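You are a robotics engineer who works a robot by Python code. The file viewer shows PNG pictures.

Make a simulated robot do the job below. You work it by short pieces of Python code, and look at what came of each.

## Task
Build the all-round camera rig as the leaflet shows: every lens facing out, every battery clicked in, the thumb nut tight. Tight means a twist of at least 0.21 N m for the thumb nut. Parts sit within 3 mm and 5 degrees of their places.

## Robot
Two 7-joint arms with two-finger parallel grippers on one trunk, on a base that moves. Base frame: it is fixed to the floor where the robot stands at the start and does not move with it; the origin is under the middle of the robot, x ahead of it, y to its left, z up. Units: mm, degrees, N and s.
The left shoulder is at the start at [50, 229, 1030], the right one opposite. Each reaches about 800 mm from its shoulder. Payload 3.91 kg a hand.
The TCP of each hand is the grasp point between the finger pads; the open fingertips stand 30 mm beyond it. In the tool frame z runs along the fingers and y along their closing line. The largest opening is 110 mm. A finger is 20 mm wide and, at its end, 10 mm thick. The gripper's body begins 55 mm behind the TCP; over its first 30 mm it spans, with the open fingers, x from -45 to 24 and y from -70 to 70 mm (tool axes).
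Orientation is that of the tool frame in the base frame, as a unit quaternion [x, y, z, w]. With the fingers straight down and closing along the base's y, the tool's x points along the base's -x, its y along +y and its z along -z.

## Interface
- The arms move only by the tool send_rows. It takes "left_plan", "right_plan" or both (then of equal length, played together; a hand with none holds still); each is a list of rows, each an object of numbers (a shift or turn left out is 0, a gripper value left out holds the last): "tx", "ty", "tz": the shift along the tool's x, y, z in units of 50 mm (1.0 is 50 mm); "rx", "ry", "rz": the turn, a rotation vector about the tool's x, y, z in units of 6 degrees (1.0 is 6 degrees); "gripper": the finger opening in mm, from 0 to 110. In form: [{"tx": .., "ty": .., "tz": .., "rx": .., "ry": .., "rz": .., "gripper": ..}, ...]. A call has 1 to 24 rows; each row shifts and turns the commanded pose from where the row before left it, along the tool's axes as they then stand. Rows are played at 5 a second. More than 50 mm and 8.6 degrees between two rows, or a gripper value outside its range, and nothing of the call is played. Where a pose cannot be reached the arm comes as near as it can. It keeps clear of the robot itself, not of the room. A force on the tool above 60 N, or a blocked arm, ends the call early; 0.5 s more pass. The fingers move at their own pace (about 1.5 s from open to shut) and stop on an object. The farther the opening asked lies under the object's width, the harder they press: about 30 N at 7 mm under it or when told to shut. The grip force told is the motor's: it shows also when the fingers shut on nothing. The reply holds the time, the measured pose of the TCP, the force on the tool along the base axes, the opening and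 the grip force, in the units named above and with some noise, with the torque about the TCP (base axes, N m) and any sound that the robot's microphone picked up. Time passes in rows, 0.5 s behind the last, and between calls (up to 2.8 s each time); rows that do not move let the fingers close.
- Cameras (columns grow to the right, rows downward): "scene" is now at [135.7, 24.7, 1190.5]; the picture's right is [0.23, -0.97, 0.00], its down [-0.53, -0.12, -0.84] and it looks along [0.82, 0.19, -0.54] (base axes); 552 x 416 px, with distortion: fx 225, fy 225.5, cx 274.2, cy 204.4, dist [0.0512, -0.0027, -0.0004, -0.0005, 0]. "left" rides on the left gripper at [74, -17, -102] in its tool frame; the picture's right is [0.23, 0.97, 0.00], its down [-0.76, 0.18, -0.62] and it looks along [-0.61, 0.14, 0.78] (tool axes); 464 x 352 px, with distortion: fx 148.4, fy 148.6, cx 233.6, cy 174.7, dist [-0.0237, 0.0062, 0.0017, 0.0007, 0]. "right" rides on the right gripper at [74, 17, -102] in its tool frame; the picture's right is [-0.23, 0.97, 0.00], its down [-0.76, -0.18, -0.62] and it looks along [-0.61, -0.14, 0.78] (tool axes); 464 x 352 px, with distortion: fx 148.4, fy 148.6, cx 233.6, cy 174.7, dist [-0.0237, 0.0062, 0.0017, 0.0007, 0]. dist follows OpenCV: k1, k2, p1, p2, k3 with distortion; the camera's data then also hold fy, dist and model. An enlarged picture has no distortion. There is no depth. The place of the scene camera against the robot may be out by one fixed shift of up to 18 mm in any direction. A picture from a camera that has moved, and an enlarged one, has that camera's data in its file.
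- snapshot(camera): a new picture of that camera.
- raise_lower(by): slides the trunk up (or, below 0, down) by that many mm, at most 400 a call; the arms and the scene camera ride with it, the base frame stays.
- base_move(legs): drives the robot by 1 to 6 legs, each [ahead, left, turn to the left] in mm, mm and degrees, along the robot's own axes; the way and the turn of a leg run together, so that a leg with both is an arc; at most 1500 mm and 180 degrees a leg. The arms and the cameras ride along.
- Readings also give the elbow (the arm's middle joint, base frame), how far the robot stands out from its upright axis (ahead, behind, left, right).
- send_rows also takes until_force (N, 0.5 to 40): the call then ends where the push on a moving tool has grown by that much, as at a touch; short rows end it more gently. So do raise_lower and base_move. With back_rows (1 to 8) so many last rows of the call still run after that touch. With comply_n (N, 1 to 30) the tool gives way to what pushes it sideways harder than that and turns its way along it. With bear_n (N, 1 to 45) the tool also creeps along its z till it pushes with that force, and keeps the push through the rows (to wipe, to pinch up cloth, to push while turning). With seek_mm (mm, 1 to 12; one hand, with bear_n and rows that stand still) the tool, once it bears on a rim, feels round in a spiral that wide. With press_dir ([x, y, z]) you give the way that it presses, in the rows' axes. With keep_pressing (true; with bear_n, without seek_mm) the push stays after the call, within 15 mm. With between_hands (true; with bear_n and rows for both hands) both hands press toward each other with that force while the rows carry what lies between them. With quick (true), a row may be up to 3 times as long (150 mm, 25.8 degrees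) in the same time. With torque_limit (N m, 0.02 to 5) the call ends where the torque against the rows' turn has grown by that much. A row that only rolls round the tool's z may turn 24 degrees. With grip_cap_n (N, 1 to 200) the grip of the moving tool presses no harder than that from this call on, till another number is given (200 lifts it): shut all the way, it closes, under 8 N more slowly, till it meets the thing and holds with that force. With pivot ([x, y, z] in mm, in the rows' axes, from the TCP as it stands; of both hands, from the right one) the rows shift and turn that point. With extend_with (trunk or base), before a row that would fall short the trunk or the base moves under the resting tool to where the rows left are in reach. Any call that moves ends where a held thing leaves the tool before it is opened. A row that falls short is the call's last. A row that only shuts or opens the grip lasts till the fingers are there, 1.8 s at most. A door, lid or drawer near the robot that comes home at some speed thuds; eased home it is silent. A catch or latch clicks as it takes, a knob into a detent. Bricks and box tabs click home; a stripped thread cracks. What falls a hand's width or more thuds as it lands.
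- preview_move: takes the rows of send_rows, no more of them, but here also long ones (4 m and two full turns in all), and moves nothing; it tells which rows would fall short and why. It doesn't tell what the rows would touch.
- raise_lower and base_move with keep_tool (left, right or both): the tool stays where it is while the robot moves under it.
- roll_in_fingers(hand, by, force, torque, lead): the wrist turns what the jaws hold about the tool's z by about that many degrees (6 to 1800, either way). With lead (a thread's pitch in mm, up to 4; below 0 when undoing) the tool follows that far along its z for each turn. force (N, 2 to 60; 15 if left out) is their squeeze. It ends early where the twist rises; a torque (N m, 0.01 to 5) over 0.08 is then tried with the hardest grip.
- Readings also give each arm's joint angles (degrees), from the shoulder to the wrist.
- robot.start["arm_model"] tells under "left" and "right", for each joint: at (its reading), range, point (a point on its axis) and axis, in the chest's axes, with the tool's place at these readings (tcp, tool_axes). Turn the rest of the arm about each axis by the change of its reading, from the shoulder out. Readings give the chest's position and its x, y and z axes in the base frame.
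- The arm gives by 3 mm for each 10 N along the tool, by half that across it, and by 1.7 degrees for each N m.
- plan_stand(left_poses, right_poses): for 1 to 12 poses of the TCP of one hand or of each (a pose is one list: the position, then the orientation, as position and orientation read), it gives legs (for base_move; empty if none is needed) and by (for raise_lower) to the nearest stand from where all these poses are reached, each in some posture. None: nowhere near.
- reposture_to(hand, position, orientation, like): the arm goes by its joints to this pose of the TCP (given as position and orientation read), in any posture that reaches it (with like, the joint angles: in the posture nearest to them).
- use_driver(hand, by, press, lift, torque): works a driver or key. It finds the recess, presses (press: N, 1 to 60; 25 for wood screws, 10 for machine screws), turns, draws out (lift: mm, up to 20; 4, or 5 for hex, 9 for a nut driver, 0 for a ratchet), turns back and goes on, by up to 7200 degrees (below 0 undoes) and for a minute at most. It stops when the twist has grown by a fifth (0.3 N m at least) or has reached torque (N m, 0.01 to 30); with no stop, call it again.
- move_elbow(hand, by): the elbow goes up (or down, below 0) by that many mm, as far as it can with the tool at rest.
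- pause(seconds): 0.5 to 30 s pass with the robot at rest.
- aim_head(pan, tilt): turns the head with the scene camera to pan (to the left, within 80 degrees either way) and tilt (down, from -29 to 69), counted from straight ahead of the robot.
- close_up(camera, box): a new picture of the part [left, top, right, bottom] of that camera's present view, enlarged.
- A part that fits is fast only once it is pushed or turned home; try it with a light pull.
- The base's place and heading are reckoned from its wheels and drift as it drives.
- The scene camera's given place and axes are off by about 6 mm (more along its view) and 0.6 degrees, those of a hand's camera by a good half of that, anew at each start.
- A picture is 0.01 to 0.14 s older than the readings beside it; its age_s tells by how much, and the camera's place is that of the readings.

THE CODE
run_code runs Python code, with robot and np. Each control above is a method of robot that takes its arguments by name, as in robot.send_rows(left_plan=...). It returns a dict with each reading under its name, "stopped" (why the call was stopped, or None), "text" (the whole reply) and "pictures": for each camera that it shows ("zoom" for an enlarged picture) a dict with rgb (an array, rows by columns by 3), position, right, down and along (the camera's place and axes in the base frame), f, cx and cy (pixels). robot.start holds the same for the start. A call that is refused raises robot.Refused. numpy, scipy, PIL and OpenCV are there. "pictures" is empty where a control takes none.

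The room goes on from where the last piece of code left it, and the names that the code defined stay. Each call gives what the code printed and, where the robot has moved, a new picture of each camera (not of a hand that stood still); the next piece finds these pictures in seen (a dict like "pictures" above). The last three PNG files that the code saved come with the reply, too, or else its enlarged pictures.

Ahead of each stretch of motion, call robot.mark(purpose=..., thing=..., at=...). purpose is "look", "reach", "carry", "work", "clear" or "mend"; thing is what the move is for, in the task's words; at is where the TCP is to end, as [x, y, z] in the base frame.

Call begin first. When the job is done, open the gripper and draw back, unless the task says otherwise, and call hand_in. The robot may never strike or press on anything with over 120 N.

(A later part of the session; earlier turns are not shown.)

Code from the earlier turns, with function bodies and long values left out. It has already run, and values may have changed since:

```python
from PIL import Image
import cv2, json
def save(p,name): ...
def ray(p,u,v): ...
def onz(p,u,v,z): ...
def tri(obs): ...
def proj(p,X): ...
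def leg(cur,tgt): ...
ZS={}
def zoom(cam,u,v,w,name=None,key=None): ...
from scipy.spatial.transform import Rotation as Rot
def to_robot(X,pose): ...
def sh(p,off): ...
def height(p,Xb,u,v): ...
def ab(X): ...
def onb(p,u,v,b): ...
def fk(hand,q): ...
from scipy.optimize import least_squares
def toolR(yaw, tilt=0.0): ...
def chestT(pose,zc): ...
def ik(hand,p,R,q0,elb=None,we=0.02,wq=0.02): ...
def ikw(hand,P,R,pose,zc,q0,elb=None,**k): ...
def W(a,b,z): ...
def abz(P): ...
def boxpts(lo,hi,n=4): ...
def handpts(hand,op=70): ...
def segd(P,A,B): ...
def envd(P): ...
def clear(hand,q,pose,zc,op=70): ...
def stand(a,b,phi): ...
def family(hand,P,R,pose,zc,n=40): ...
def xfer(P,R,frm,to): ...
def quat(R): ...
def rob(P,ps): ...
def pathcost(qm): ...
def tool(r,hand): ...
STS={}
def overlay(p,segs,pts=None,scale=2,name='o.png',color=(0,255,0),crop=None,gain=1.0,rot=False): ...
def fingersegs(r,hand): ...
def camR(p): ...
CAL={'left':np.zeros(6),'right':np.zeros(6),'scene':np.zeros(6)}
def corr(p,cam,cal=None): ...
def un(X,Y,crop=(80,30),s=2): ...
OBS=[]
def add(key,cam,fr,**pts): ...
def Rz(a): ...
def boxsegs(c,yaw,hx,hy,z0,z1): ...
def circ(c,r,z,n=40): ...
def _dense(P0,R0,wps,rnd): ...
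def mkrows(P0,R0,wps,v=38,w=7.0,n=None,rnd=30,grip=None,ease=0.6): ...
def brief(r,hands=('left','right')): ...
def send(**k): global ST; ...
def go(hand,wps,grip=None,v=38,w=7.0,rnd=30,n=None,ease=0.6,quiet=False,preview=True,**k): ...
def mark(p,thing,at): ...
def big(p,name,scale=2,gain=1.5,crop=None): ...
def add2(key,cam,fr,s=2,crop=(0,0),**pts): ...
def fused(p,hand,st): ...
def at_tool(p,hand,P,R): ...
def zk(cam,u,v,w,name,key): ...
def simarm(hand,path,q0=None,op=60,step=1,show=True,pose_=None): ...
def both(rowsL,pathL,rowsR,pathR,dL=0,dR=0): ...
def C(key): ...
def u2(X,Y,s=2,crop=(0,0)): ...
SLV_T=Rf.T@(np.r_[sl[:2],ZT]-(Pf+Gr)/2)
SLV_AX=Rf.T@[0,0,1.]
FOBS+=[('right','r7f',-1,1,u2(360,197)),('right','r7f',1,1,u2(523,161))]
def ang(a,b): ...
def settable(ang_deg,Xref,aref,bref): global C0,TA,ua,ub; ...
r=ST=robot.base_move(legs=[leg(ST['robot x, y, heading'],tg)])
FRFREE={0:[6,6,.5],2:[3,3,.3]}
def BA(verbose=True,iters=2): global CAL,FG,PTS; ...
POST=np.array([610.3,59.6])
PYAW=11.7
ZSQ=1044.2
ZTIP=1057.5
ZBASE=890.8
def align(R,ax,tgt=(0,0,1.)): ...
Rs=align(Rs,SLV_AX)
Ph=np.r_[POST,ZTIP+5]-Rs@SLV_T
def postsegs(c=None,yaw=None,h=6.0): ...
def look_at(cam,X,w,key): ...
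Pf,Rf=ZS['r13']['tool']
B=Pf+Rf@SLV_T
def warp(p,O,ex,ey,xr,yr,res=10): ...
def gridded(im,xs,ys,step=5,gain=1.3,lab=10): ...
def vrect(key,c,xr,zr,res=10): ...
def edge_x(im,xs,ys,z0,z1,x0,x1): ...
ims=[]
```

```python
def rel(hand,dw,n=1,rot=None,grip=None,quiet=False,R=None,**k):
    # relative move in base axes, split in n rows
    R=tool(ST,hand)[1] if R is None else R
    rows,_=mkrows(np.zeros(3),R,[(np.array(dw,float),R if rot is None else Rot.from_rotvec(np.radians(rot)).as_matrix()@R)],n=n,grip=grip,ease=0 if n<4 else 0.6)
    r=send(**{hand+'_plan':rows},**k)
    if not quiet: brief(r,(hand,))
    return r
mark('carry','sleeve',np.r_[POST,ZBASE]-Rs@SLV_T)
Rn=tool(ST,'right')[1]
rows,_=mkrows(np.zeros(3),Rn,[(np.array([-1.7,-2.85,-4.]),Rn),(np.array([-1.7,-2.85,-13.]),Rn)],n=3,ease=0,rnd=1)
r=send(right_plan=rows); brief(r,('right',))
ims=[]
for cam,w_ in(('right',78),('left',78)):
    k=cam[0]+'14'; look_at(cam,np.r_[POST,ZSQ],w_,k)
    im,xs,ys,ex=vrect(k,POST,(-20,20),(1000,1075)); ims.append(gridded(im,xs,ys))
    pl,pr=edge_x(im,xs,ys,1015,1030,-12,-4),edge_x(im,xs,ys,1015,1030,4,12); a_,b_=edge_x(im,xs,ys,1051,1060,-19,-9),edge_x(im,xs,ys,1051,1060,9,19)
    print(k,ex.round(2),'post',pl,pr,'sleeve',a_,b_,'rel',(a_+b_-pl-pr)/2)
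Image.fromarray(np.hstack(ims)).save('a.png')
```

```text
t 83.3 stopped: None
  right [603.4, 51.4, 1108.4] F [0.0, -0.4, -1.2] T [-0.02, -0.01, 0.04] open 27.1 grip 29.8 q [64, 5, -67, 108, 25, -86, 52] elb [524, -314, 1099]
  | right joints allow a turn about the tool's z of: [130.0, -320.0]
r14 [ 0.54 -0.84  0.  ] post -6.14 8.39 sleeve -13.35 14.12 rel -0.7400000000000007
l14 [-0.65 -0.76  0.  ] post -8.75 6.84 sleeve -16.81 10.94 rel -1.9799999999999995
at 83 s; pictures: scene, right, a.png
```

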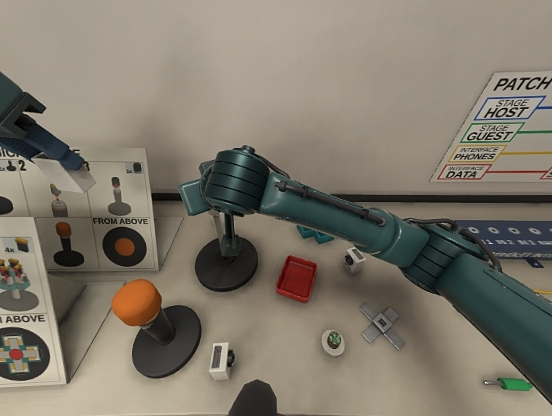

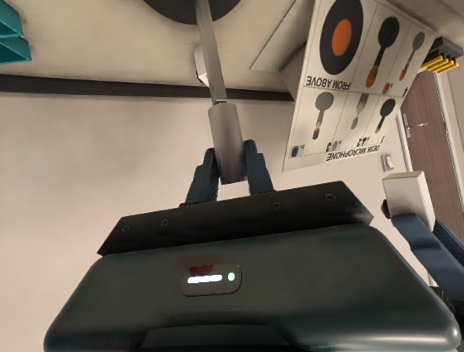

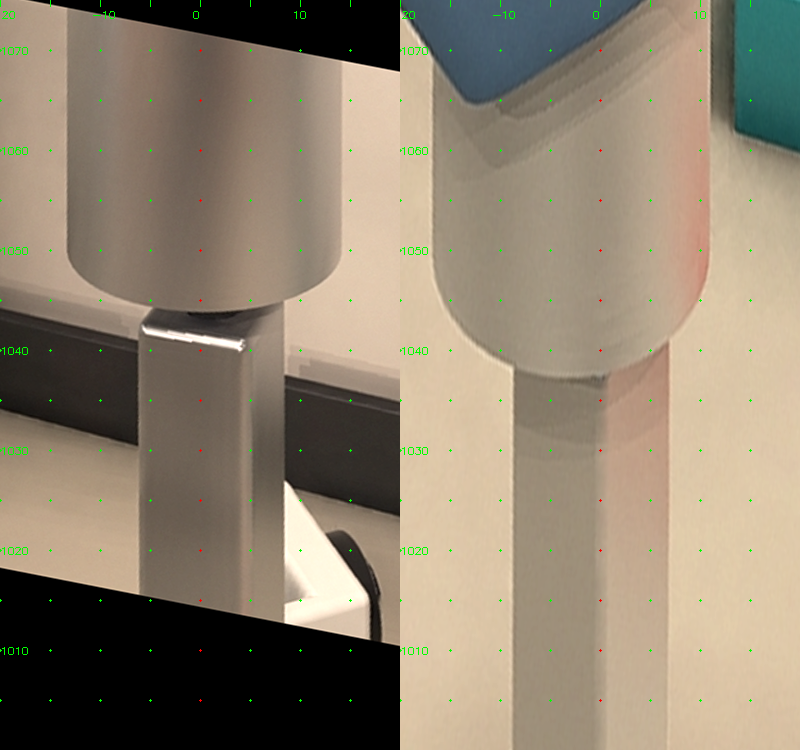

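```python
def solve2(ms):
    A=np.array([m[0][:2] for m in ms]); b=np.array([m[1] for m in ms]); return np.linalg.lstsq(A,b,rcond=None)[0]
def sleeve_off(tag,zb):
    ms=[]
    for cam,w_ in(('right',78),('left',78)):
        k=cam[0]+tag; look_at(cam,np.r_[POST,zb-5],w_,k)
        im,xs,ys,ex=vrect(k,POST,(-20,20),(zb-45,zb+25))
        pl,pr=edge_x(im,xs,ys,zb-28,zb-16,-12,-4),edge_x(im,xs,ys,zb-28,zb-16,4,12); a_,b_=edge_x(im,xs,ys,zb+2,zb+10,-19,-9),edge_x(im,xs,ys,zb+2,zb+10,9,19)
        print(k,'post',pl,pr,'sleeve',a_,b_); ms.append((ex,(a_+b_-pl-pr)/2))
    return solve2(ms)
print(ZS['r13']['tool'][0],ZS['r14']['tool'][0],STS['r13'][1]['chest position'],STS['r14'][1]['chest position'])
r=rel('right',[-1.2,-1.6,-2],n=1)
d=sleeve_off('15',1047); print(d,ZS['r15']['tool'][0],ST['chest position'])
```

```text
[ 604.13291226   54.39387637 1120.00888273] [ 603.13111471   52.30408686 1108.17676233] [157.9, -133.0, 1229.1] [157.9, -133.0, 1229.1]
t 84.0 stopped: None
  right [601.8, 49.7, 1105.7] F [0.3, 0.4, -1.3] T [0.02, 0.03, 0.01] open 27.1 grip 30.2 q [64, 6, -67, 108, 25, -86, 53] elb [524, -319, 1098]
  | right joints allow a turn about the tool's z of: [130.0, -320.0]
r15 post -6.28 8.25 sleeve -11.77 16.15
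l15 post -8.77 6.82 sleeve -13.25 14.37
[-0.38282933 -1.69195342] [ 602.18036739   49.60017071 1106.24474941] [157.9, -132.9, 1229.1]
at 84 s; pictures: scene, right, 171_zoom.png, 173_zoom.png
```

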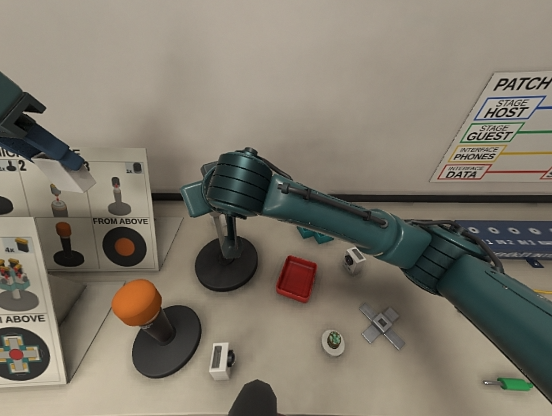

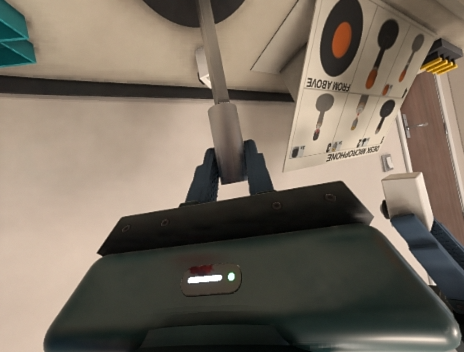

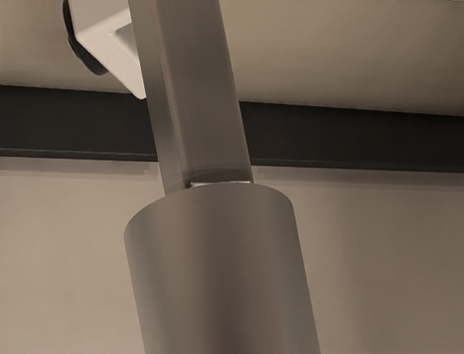

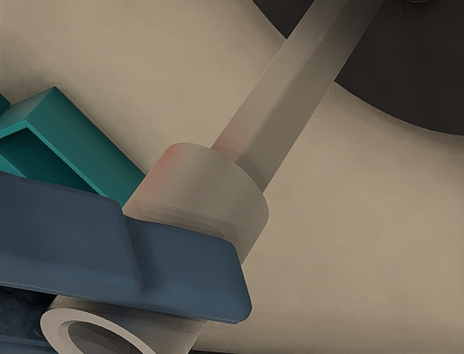

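```python
mark('carry','sleeve',np.r_[POST,ZBASE]-Rs@SLV_T)
r=rel('right',[0.2,0.8,-15],n=3,until_force=5,comply_n=2)
print(sleeve_off('16',1032))
```

```text
t 84.9 stopped: None
  right [601.2, 49.1, 1091.5] F [-0.2, 0.7, -1.5] T [0.0, 0.0, 0.05] open 27.1 grip 30.7 q [62, 6, -68, 108, 24, -84, 53] elb [519, -323, 1090]
  | right joints allow a turn about the tool's z of: [120.0, -310.0]
r16 post -5.69 8.86 sleeve -11.85 16.09
l16 post -8.78 6.74 sleeve -14.27 13.44
[-0.10315265 -0.70741095]
at 85 s; pictures: scene, right, 177_zoom.png, 179_zoom.png
```

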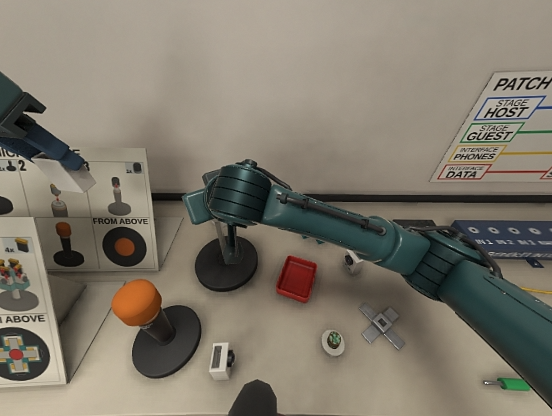

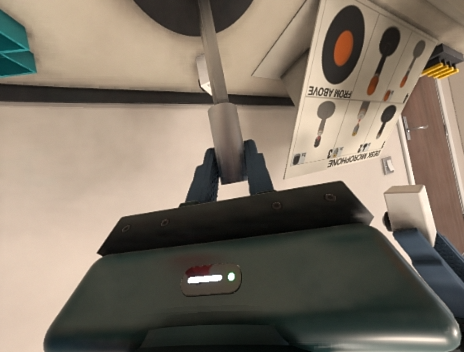

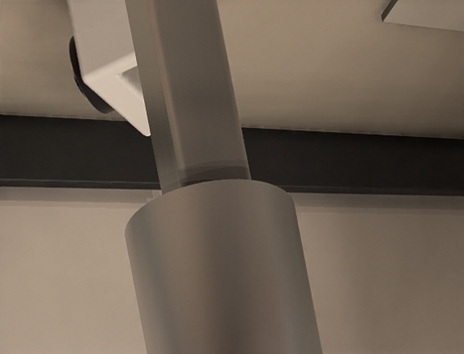

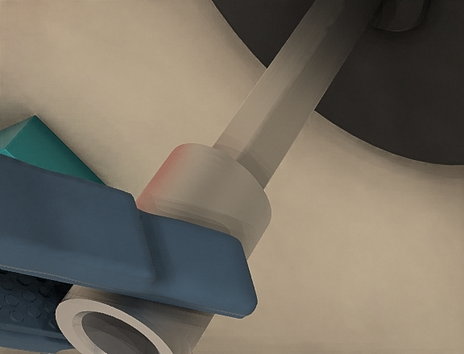

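```python
r=rel('right',[0,0,-148],n=20,until_force=4,comply_n=2)
look_at('left',np.r_[POST,ZBASE+20],78,'l17'); big(ZS['l17'],'a.png',gain=1.6)
look_at('right',np.r_[POST,ZBASE+10],110,'r17'); big(ZS['r17'],'b.png',gain=1.6)
```

```text
t 91.6 stopped: stopped in row 20 (right hand): the force on the tool changed by as much as was asked; the commanded pose now lies on the row's line, as far along as the tool got
  right [602.3, 50.1, 946.0] F [1.1, 0.7, 1.5] T [0.02, -0.03, -0.01] open 27.1 grip 30.4 q [48, 9, -77, 100, 8, -67, 56] elb [476, -346, 1025]
  | right joints allow a turn about the tool's z of: [90.0, -310.0]
  | stopped in row 20 (right hand): the force on the tool changed by as much as was asked; the commanded pose now lies on the row's line, as far along as the tool got
at 92 s; pictures: scene, right, a.png, b.png
```

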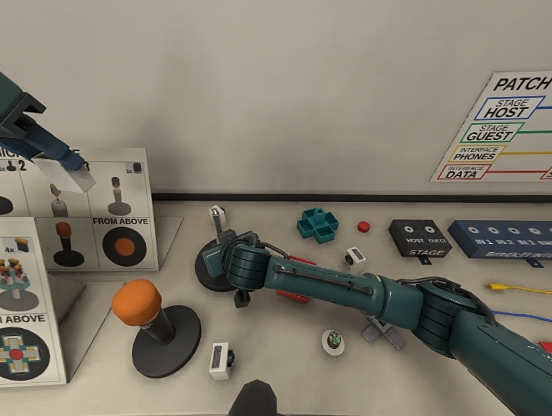

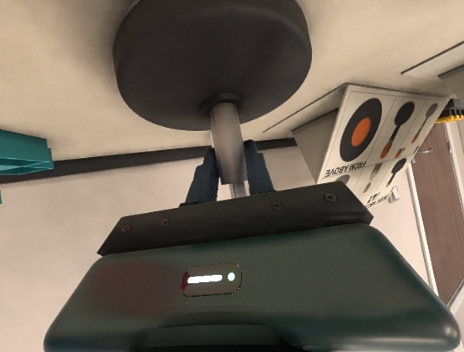

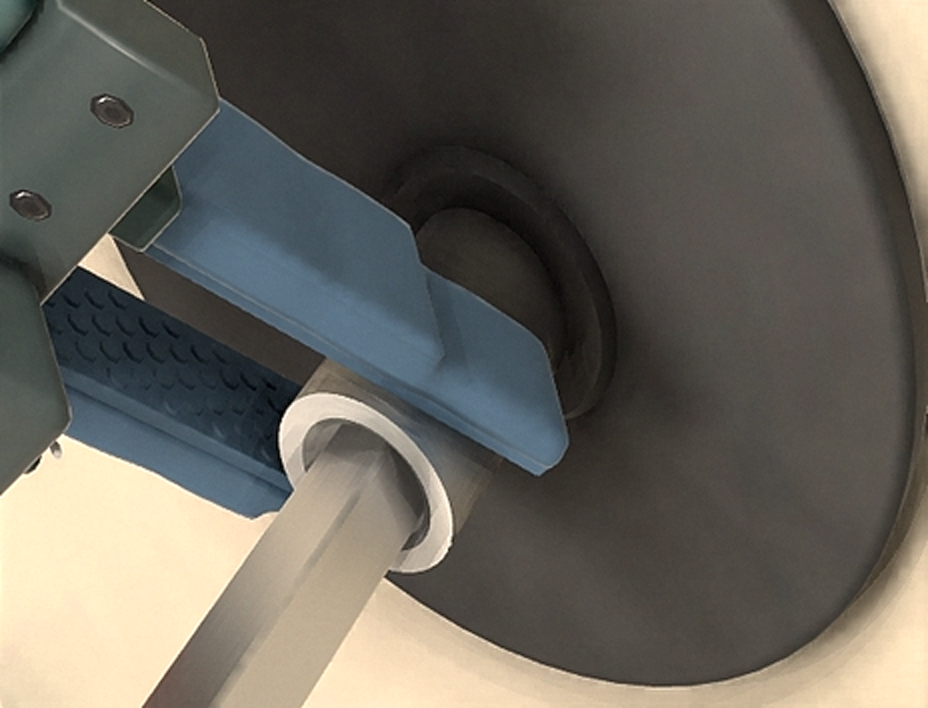

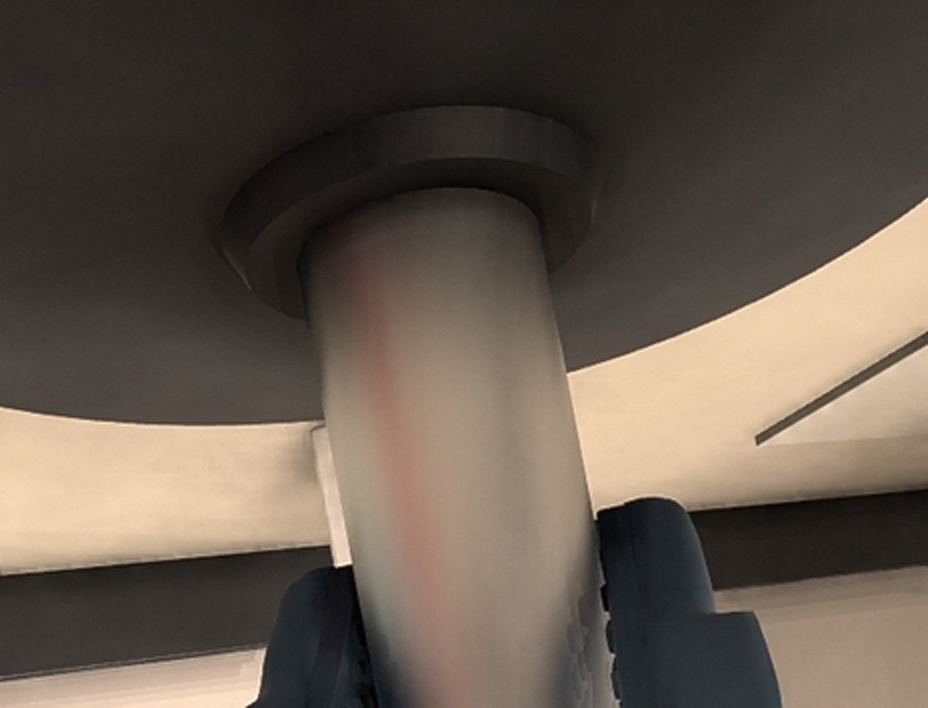

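```python
big(zk('scene',340,238,92,None,'s17'),'a.png',gain=1.3); big(ZS['l12c'],'b.png',gain=1.3); big(zk('scene',365,330,92,None,'s17x'),'c.png',gain=1.3)
```

```text
at 92 s; pictures: a.png, b.png, c.png
```

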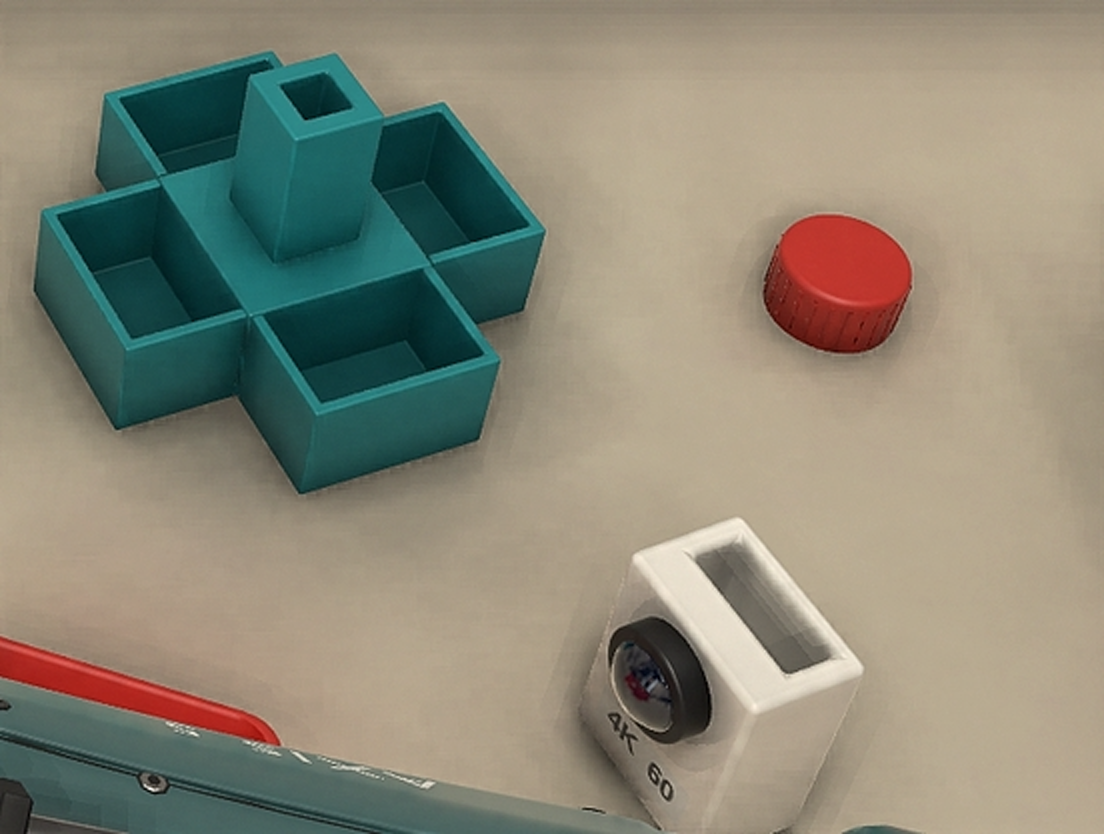

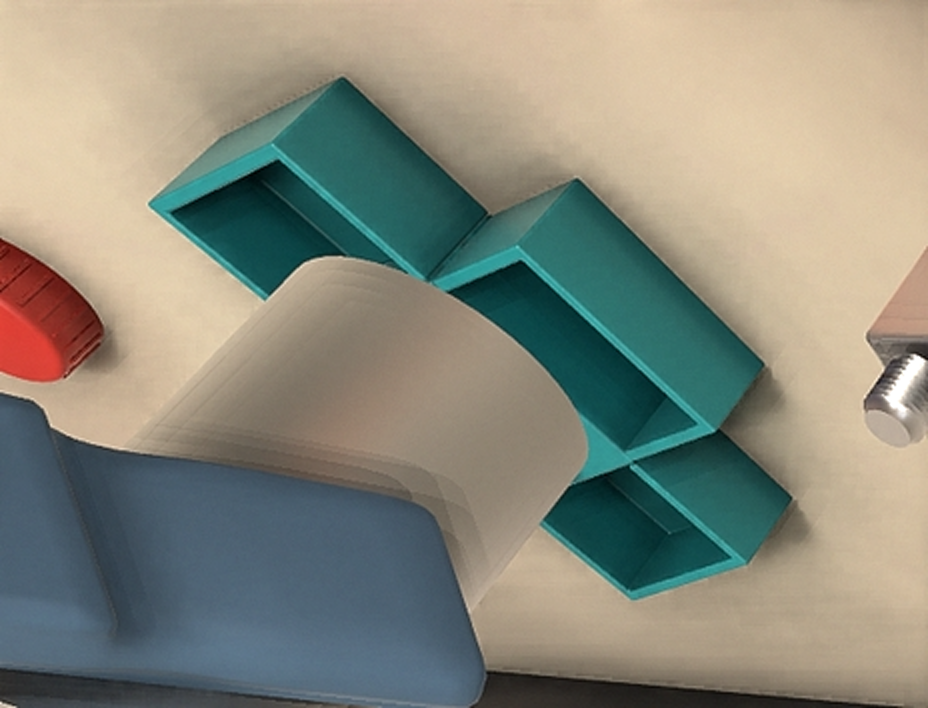

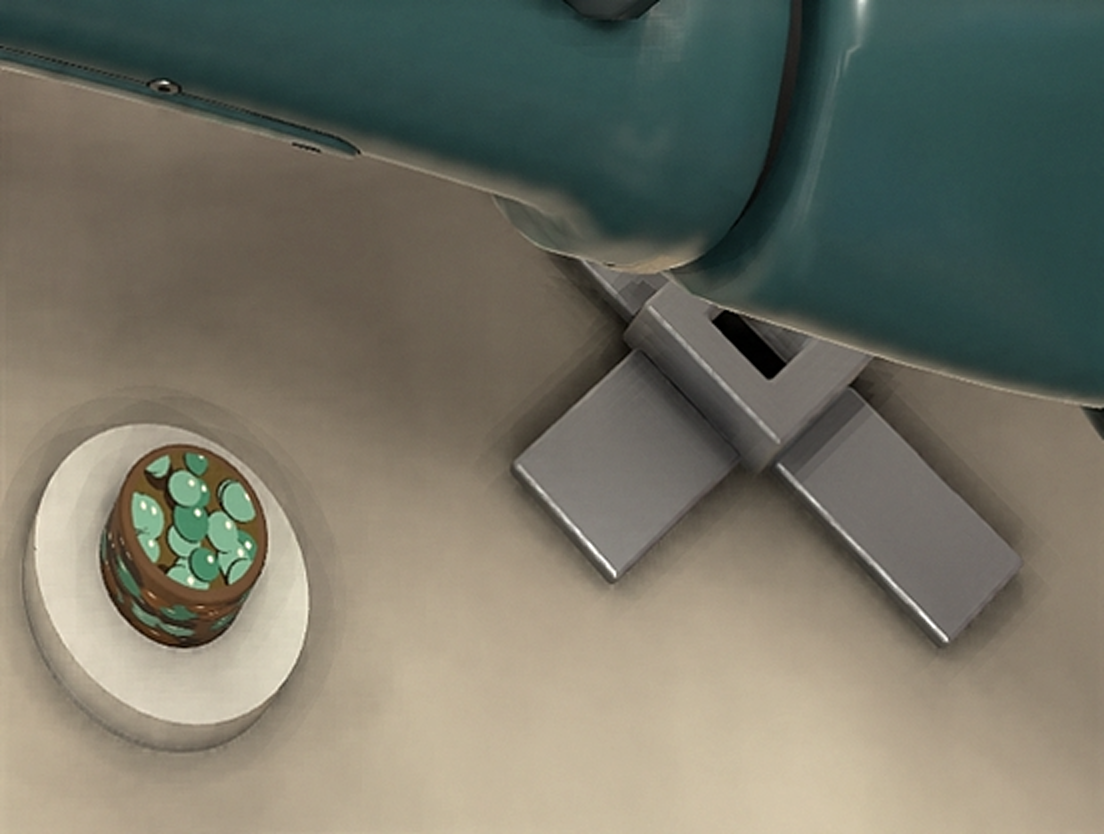

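```python
add2('s17','scene',3,A1=(501,361),A2=(319,414),A1b=(478,440),A2b=(302,493),B1=(127,349),B1b=(118,430),B2=(42,211),B2b=(34,289),C1=(105,94),C2=(273,51),D2=(546,230),K1=(383,117),K2=(297,139),K3=(248,74),K4=(335,54),K2b=(278,261),K3b=(230,196))
add2('l12c','left',3,A1=(148,203),A2=(274,143),A2b=(343,76),B1=(518,246),B1b=(577,178),B2b=(765,365),C1=(748,564),C2=(632,600))
add2('r17','right',3,lf=(757,446))
BA()
CR=np.mean([PTS[k] for k in('A1','A2','C1','C2')],0); KT=np.mean([PTS[k] for k in('K1','K2','K3','K4')],0); print(CR,KT,np.mean([PTS[k][2] for k in('A1b','A2b','B1b','B2b')]),PTS['tip'])
for a,b in [('A1','A2'),('A2','C1'),('A1','C2'),('B1','B2'),('D2','B1'),('K1','K2'),('K2','K3'),('K1','K4'),('K4','K3')]: print(a,b,ang(PTS[a],PTS[b]))
Rc_=toolR(29.6,0); Gc=np.r_[CR[:2],KT[2]+0]
P,R=tool(ST,'right')
rows,path=mkrows(P,R,[(P-R[:,2]*70,R),(np.r_[(P[:2]+CR[:2])/2+[-30,-20],1020],toolR(35,25)),(Gc+[0,0,60],Rc_)],rnd=50,grip=46)
q=simarm('right',path,step=3,op=46); print(len(rows),robot.preview_move(right_plan=rows)['text'])
```

```text
left [-1.06  0.24  4.27 -0.2  -0.34  0.56] +- [0.39 0.61 0.71 0.15 0.13 0.08]
right [ 2.24 -0.33 -1.04  0.04  0.09  0.18] +- [0.45 0.6  0.75 0.15 0.15 0.1 ]
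scene [ 3.4  -3.08  3.49  0.59 -0.12 -0.07] +- [1.45 1.41 1.53 0.14 0.16 0.12]
finger [-0.22  0.71  0.6 ] frames [-4.3 -0.6  0.   0.   0.  -0.  -0.7 -0.3 -0.   0.   0.   0. ]
rms 0.58 pose adj rms [0.63 0.45 0.33 0.05 0.09 0.05]
  out ('r1c', 'right', 0, 'tna') [ 2.7 -2.2]
[ 772.06285281 -169.35298873  892.38364927] [ 771.56113539 -168.9991635   934.73327872] 864.0503452150663 [ 610.16770351   59.44932153 1057.23287751]
A1 A2 (np.float64(118.64), np.float64(47.52))
A2 C1 (np.float64(29.37), np.float64(112.4))
A1 C2 (np.float64(28.95), np.float64(113.01))
B1 B2 (np.float64(29.35), np.float64(47.79))
D2 B1 (np.float64(119.08), np.float64(112.24))
K1 K2 (np.float64(117.29), np.float64(21.98))
K2 K3 (np.float64(31.11), np.float64(22.75))
K1 K4 (np.float64(29.35), np.float64(22.84))
K4 K3 (np.float64(117.59), np.float64(22.67))
right [266.5 880.1 956.5] [ 48  10 -77 104   8 -70  56] 0.0 {'wall': (235, 349), 'leaf1': (178, 251), 'leaf2': (159, 294)} [  93. 1251. 1024.]
right [ 262.   943.3 1000.9] [ 53  17 -69 113  26 -83  51] 0.0 {'wall': (242, 335), 'leaf1': (234, 300), 'leaf2': (227, 345)} [ 106. 1289. 1052.]
right [ 326.8 1025.  1014.6] [ 61  20 -60  97  50 -93  37] 0.0 {'wall': (168, 223), 'leaf1': (324, 359), 'leaf2': (278, 350)} [ 127. 1305. 1095.]
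right [ 400.1 1104.   997.6] [ 70  15 -59  63  60 -99  17] 0.0 {'wall': (79, 96), 'leaf1': (425, 446), 'leaf2': (342, 375)} [ 151. 1280. 1134.]
right [ 411.5 1116.3  994.7] [  72   13  -59   55   60 -100   13] 0.0 {'wall': (66, 75), 'leaf1': (440, 462), 'leaf2': (353, 382)} [ 156. 1269. 1144.]
11 every row is in reach
at 92 s; pictures: scene
```

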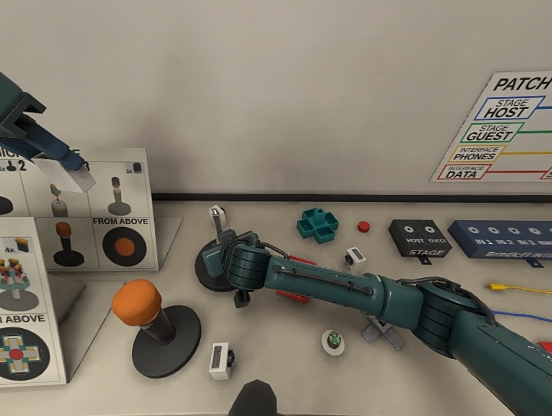

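```python
def fingerpts(op,n=5): return np.vstack([boxpts([-10,op/2,-55],[10,op/2+17,5],n),boxpts([-10,-op/2-17,-55],[10,-op/2,5],n),boxpts([-10,op/2,5],[10,op/2+10,30],n),boxpts([-10,-op/2-10,5],[10,-op/2,30],n)])
def postclear(path,op,zones):
    out=[]
    for P,R in path:
        Q=np.vstack([fingerpts(op),boxpts([-45,-70,-135],[24,70,-55],8)])@R.T+P; d=np.linalg.norm(Q[:,:2]-POST,axis=1)
        out.append(round(min(np.hypot(np.maximum(d-r_,0),np.maximum(Q[:,2]-zt,0)).min() for r_,zt in zones)))
    return out
Rc_=toolR(29.2,0); Gc=np.r_[CR[:2],KT[2]+0]
rows,path=mkrows(P,R,[(P-R[:,2]*85,R),(np.r_[(P[:2]+CR[:2])/2+[-30,-30],1020],toolR(35,25)),(Gc+[0,0,55],Rc_)],rnd=40,grip=46)
print(postclear(path,46,[(14,960),(8.5,1058)]))
mark('clear','sleeve',P-R[:,2]*85)
r=send(right_plan=[{'gripper':46}])
mark('reach','cradle',Gc)
r=send(right_plan=rows); brief(r,('right',))
def cradlesegs(c,yaw,z0):
    R=Rz(yaw); o=np.array([c[0],c[1],0]); a,b=23.9,56.3; segs=[]
    for k in range(4):
        Rk=R@Rz(90*k); T=lambda pts:np.array(pts)@Rk.T+o
        segs+= [T([[a,-a,z0+28.3],[b,-a,z0+28.3],[b,a,z0+28.3],[a,a,z0+28.3]]),T([[b,-a,z0],[b,a,z0]]),T([[b,a,z0],[b,a,z0+28.3]]),T([[b,-a,z0],[b,-a,z0+28.3]]),
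                T([[23.6,-21.6,z0+28.3],[53.6,-21.6,z0+28.3],[53.6,21.6,z0+28.3],[23.6,21.6,z0+28.3],[23.6,-21.6,z0+28.3]]),T([[11.3,-11.3,z0+70.7],[11.3,11.3,z0+70.7],[11.3,11.3,z0+28.3]])]
    return segs
look_at('right',np.r_[CR[:2],895],130,'r18'); _=overlay(C('r18'),cradlesegs(CR,29.2,864),scale=2,gain=1.3)
```

```text
[7, 15, 34, 37, 48, 61, 74, 99, 128, 159, 187, 200]
t 95.5 stopped: None
  right [767.3, -167.3, 991.2] F [-0.3, 0.6, 0.9] T [0.01, 0.03, 0.02] open 46.0 grip 0.0 q [71, 14, -59, 56, 60, -100, 14] elb [540, -362, 1140]
  | right joints allow a turn about the tool's z of: [190.0, -190.0]
at 95 s; pictures: scene, right, o.png
```

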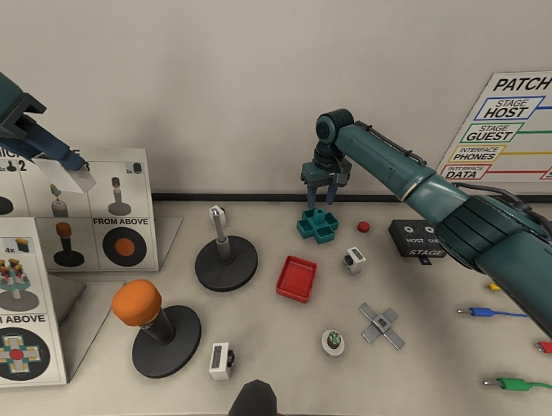

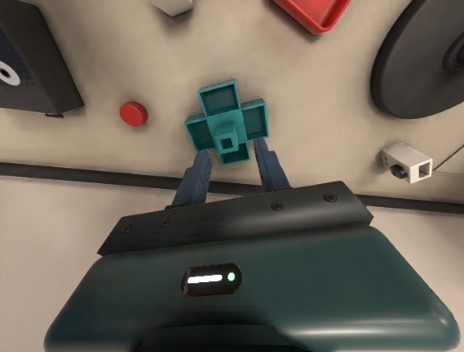

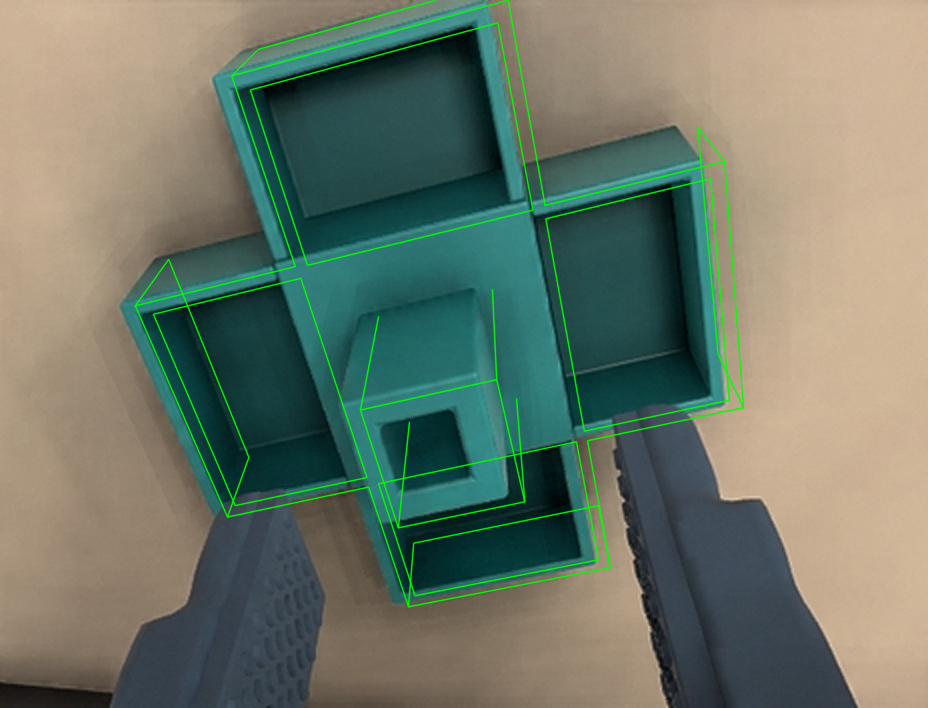

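```python
from scipy.ndimage import map_coordinates, gaussian_filter
def rayhit(O,Pts,lo,hi):
    D=Pts-O; D=np.where(np.abs(D)<1e-9,1e-9,D); t1=(np.array(lo)-O)/D; t2=(np.array(hi)-O)/D
    tn=np.minimum(t1,t2).max(1); tf=np.maximum(t1,t2).min(1); L=np.linalg.norm(D,axis=1)
    return (tn<tf)&(tn<1-0.6/L)&(tf>0)&((np.minimum(tf,1)-tn)*L>0.5)
def gripocc(P,R,op):
    o=op/2; bs=[([-11,o-.5,5],[11,o+12,31]),([-11,-o-12,5],[11,-o+.5,31]),([-11,o-.5,-60],[11,o+19,5]),([-11,-o-19,-60],[11,-o+.5,5]),([-46,-72,-140],[25,72,-53])]
    return [(P,R,lo,hi) for lo,hi in bs]
def samp(edges,step):
    out=[]
    for i,(A,B) in enumerate(edges):
        L=np.linalg.norm(np.array(B)-np.array(A)); n=max(1,int(L/step)); m=min(1.5/max(L,1e-6),.5)
        out+=[(i,t) for t in (np.linspace(m,1-m,n) if n>1 else [.5])]
    a=np.array(out); return a[:,0].astype(int),a[:,1]
def edgefit(model,x0,views,sig,search=(10,6,3,2),step=2.0,verbose=True,thr=2.5):
    # model(x,vi,campos)->(edges[N,2,3] in base, occluders[(P,R,lo,hi)]); views: list of (pic, extra occluders)
    x=np.array(x0,float); x00=x.copy(); sig=np.array(sig,float)
    ims=[gaussian_filter(np.asarray(p['rgb']).astype(float),(0.8,0.8,0)) for p,_ in views]
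    for sr in search:
        M=[]
        for vi,((p,occ),im) in enumerate(zip(views,ims)):
            E,oc=model(x,vi,p['position']); E=np.array(E,float); ei,t=samp(E,step)
            X=E[ei,0]+(E[ei,1]-E[ei,0])*t[:,None]; ok=np.ones(len(X),bool)
            for P,R,lo,hi in list(oc)+list(occ): ok&=~rayhit((p['position']-P)@R,(X-P)@R,lo,hi)
            uv=proj(p,X); tg=proj(p,X+(E[ei,1]-E[ei,0])*0.01)-uv; tg/=np.linalg.norm(tg,axis=1)[:,None]+1e-12; n=np.c_[-tg[:,1],tg[:,0]]
            H,W_=im.shape[:2]; ok&=(uv[:,0]>sr+3)&(uv[:,0]<W_-sr-3)&(uv[:,1]>sr+3)&(uv[:,1]<H-sr-3)
            ei,t,uv,n,tg=ei[ok],t[ok],uv[ok],n[ok],tg[ok]
            s=np.arange(-sr-1,sr+1.01,.25); prof=0
            for o in(-2,0,2):
                G=uv[:,None]+s[None,:,None]*n[:,None]+o*tg[:,None]
                prof=prof+np.stack([map_coordinates(im[...,c_],[G[...,1],G[...,0]],order=1) for c_ in range(3)],-1)/3
            g=np.linalg.norm(prof[:,8:]-prof[:,:-8],axis=2)/2; sc=s[4:-4]
            j=np.argmax(np.sqrt(g)*np.exp(-.5*(sc/(sr*0.9))**2),1); gm=g[np.arange(len(j)),j]; off=np.zeros(len(j))
            for a_ in range(len(j)):
                jj=np.arange(max(j[a_]-6,0),min(j[a_]+7,len(sc))); w_=np.maximum(g[a_,jj]-.6*g[a_,jj].max(),1e-9); off[a_]=(sc[jj]*w_).sum()/w_.sum()
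            k=gm>thr; M.append((ei[k],t[k],(uv+off[:,None]*n)[k],n[k],np.sqrt(np.minimum(gm[k]/10,1))))
        def res(xx):
            r=[]
            for vi,((p,_),(ei,t,q,n,w_)) in enumerate(zip(views,M)):
                E=np.array(model(xx,vi,p['position'])[0],float); X=E[ei,0]+(E[ei,1]-E[ei,0])*t[:,None]
                e=((proj(p,X)-q)*n).sum(1); c_=max(sr/4,.7); r.append(w_*np.sign(e)*c_*np.sqrt(np.log1p((e/c_)**2)))
            return np.r_[np.concatenate(r),2*(xx-x00)/sig]
        s_=least_squares(res,x,x_scale=np.minimum(sig,1),max_nfev=12,diff_step=None); x=s_.x
    sd=np.sqrt(np.diag(np.linalg.inv(s_.jac.T@s_.jac)))
    if verbose: print('n',[len(m[0]) for m in M],'rms',np.sqrt((s_.fun[:-len(x)]**2).mean()).round(2))
    return x,sd,M
def drawfit(model,x,vi,p,M,name,scale=2,gain=1.3,crop=None):
    E=np.array(model(x,vi,p['position'])[0],float); ei,t,q,n,w_=M[vi]
    im=overlay(p,[],scale=scale,name=None,gain=gain); X=E[ei,0]+(E[ei,1]-E[ei,0])*t[:,None]
    for uv in (proj(p,X)+.5)*scale-.5: cv2.circle(im,tuple((uv*16).astype(int)),18,(255,0,0),-1,cv2.LINE_AA,4)
    if name: Image.fromarray(im).save(name)
    return im
def poly(pts,close=False):
    pts=[np.array(p,float) for p in pts]; pts=pts+[pts[0]] if close else pts
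    return [(pts[i],pts[i+1]) for i in range(len(pts)-1)]
CD=dict(a=23.9,b=56.3,h=28.3,pi=23.6,po=53.6,pw=21.6,k=11.3,H=70.7,hole=6.6)
def cradle_local(D,pockets=True):
    E=[];B=[([-D['k'],-D['k'],0],[D['k'],D['k'],D['H']]),([-D['b'],-D['a'],0],[D['b'],D['a'],D['h']]),([-D['a'],-D['b'],0],[D['a'],D['b'],D['h']])]
    a,b,h=D['a'],D['b'],D['h']
    e=poly([[a,-a,h],[b,-a,h],[b,a,h],[a,a,h]])+poly([[a,-a,0],[b,-a,0],[b,a,0],[a,a,0]])+poly([[b,a,0],[b,a,h]])+poly([[b,-a,0],[b,-a,h]])
    if pockets: e+=poly([[D['pi'],-D['pw'],h],[D['po'],-D['pw'],h],[D['po'],D['pw'],h],[D['pi'],D['pw'],h]],True)
    e+=poly([[D['k'],-D['k'],D['H']],[D['k'],D['k'],D['H']],[D['k'],D['k'],h]])+poly([[D['hole'],-D['hole'],D['H']],[D['hole'],D['hole'],D['H']]])
    e=np.array(e)
    return np.concatenate([e@Rz(90*k).T for k in range(4)]),B
def posed(loc,P,R):
    E,B=loc; return E@R.T+P,[(P,R,lo,hi) for lo,hi in B]
def RP(v): # x,y,z,yaw[,rx,ry]
    R=Rz(v[3]); 
    if len(v)>4: R=Rot.from_rotvec(np.radians([v[4],v[5],0])).as_matrix()@R
    return np.array(v[:3],float),R
def occ_of(key):
    z_=ZS[key]; cam=z_['cam']
    return gripocc(*z_['tool'],STS[key][1][cam+'_opening']) if cam!='scene' else []
ks=['r18','r11c','l11c','s17']; names=list(CD)
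def m(x,vi,cp):
    D=dict(zip(names,x[:9])); v=x[9+4*vi:13+4*vi]; return posed(cradle_local(D),*RP(v))
x0=np.r_[list(CD.values()),[773,-172.5,864,29.2],[772.5,-169.3,864,29.2]*3]
sig=np.r_[[.5,.02,1,1,1,1,1,1,1],[4,4,3,1]*4]
x,sd,M=edgefit(m,x0,[(C(k),occ_of(k)) for k in ks],sig,search=(6,4,3,2,2))
print(dict(zip(names,x[:9].round(2)))); print(x[9:].reshape(-1,4).round(2)); print(sd.round(2))
drawfit(m,x,0,C('r18'),M,'a.png'); drawfit(m,x,1,C('r11c'),M,'b.png'); drawfit(m,x,3,C('s17'),M,'c.png');
```

```text
n [695, 725, 732, 745] rms 0.3
{'a': np.float64(24.11), 'b': np.float64(56.3), 'h': np.float64(28.86), 'pi': np.float64(24.62), 'po': np.float64(53.73), 'pw': np.float64(21.48), 'k': np.float64(11.62), 'H': np.float64(70.54), 'hole': np.float64(6.49)}
[[ 773.33 -172.59  861.78   29.35]
 [ 769.8  -171.37  865.4    29.21]
 [ 769.98 -166.99  865.53   29.41]
 [ 769.2  -166.54  865.23   29.18]]
[0.03 0.01 0.06 0.04 0.04 0.03 0.03 0.09 0.06 0.05 0.02 0.15 0.03 0.28
 0.08 0.22 0.06 0.32 0.26 0.3  0.06 0.3  0.04 0.33 0.05]
at 95 s; pictures: a.png, b.png, c.png
```

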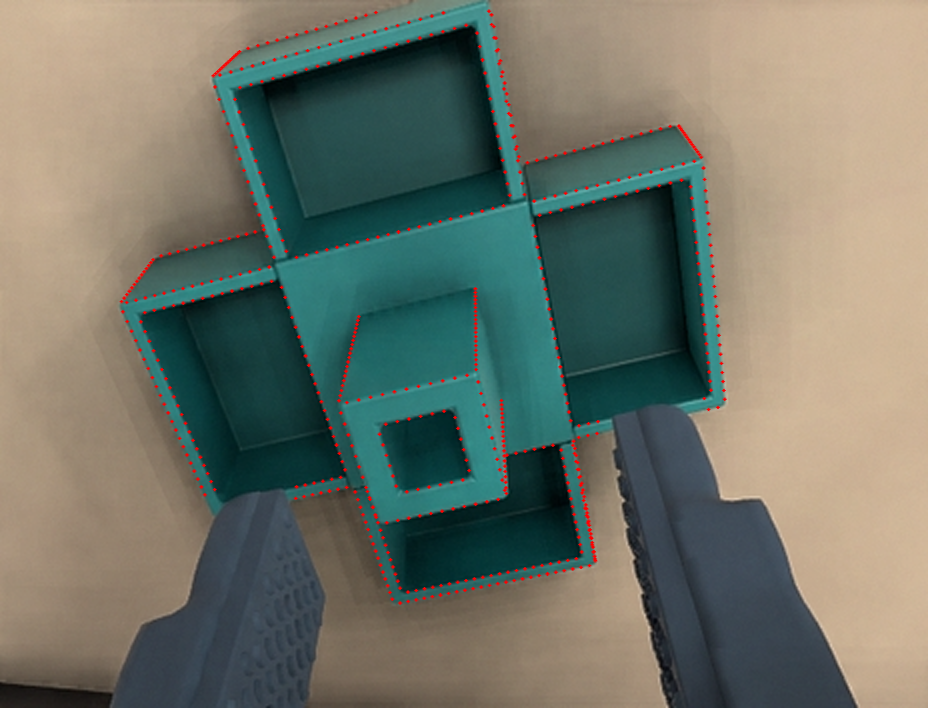

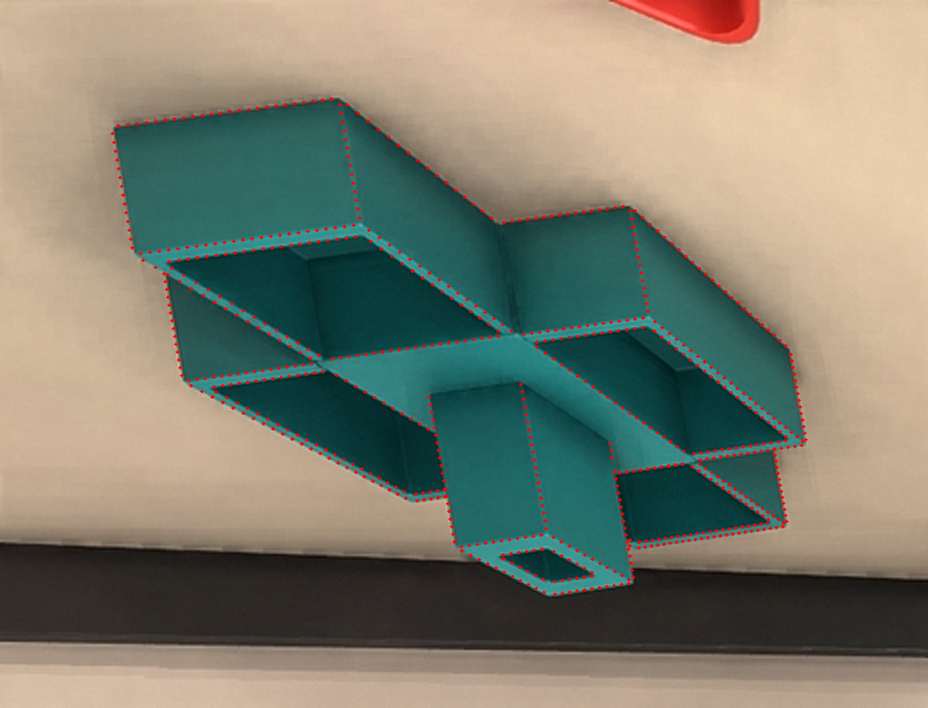

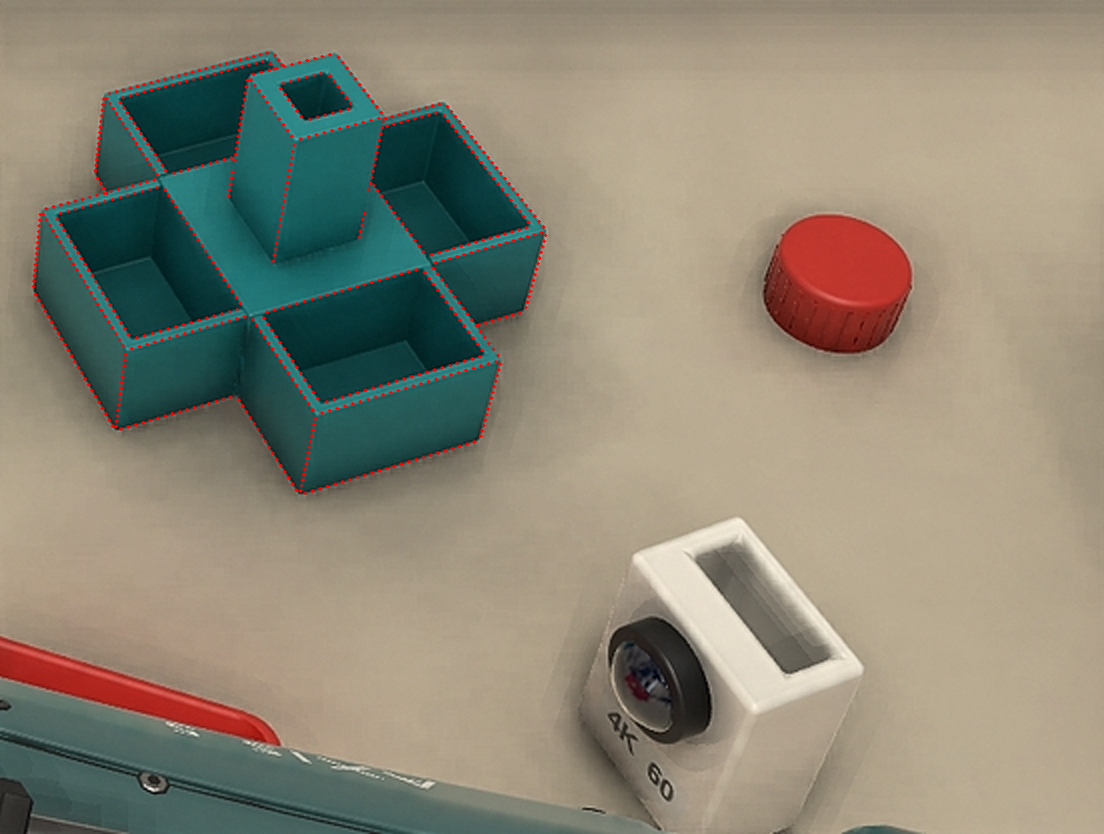

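```python
CD={k:float(v)*1.008 for k,v in zip(names,x[:9])}; CRL=cradle_local(CD)
def fitpart(loc,key,v0,sig=(4,4,4,2),search=(8,5,3,2),occ=(),name=None,step=2.0,**k):
    m=lambda x,vi,cp: posed(loc,*RP(x))
    x,sd,M=edgefit(m,v0,[(C(key),occ_of(key)+list(occ))],sig,search=search,step=step,**k)
    if name: drawfit(m,x,0,C(key),M,name)
    print(key,x.round(2),'+-',sd.round(2)); return x
v=fitpart(CRL,'r18',[773.3,-172.6,861,29.3])
Pf,Rf=ZS['r18']['tool']; tg=np.r_[v[:2],v[2]+CD['H']+1]; Rt=toolR(v[3],0)
def goto_rel(hand,key,wps,**k):
    # rows from the pose that goes with picture `key`
    Pf,Rf=ZS[key]['tool']; kk={a:k.pop(a) for a in('v','w','n','rnd','grip','ease') if a in k}
    rows,_=mkrows(Pf,Rf,wps,**kk); r=send(**{hand+'_plan':rows},**k); brief(r,(hand,)); return r
mark('reach','cradle',tg)
r=goto_rel('right','r18',[(tg+[0,0,35],Rt),(tg,Rt)],v=18,ease=1,rnd=10,grip=40)
look_at('right',np.r_[v[:2],895],150,'r19'); v=fitpart(CRL,'r19',v,name='a.png')
Pf,Rf=ZS['r19']['tool']; print('in tool',Rf.T@(v[:3]-Pf))
```

```text
n [698] rms 0.33
r18 [ 773.98 -172.47  859.92   29.35] +- [0.04 0.02 0.1  0.03]
t 97.1 stopped: None
  right [778.5, -172.9, 931.5] F [-0.9, 0.1, 0.8] T [0.04, 0.0, -0.02] open 40.1 grip 0.0 q [68, 11, -60, 47, 57, -92, 10] elb [533, -349, 1121]
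  | right joints allow a turn about the tool's z of: [170.0, -180.0]
n [522] rms 0.37
r19 [ 773.71 -171.88  859.7    29.31] +- [0.04 0.02 0.08 0.04]
in tool [ 3.75376773  3.36123259 71.78175179]
at 97 s; pictures: scene, right, a.png
```

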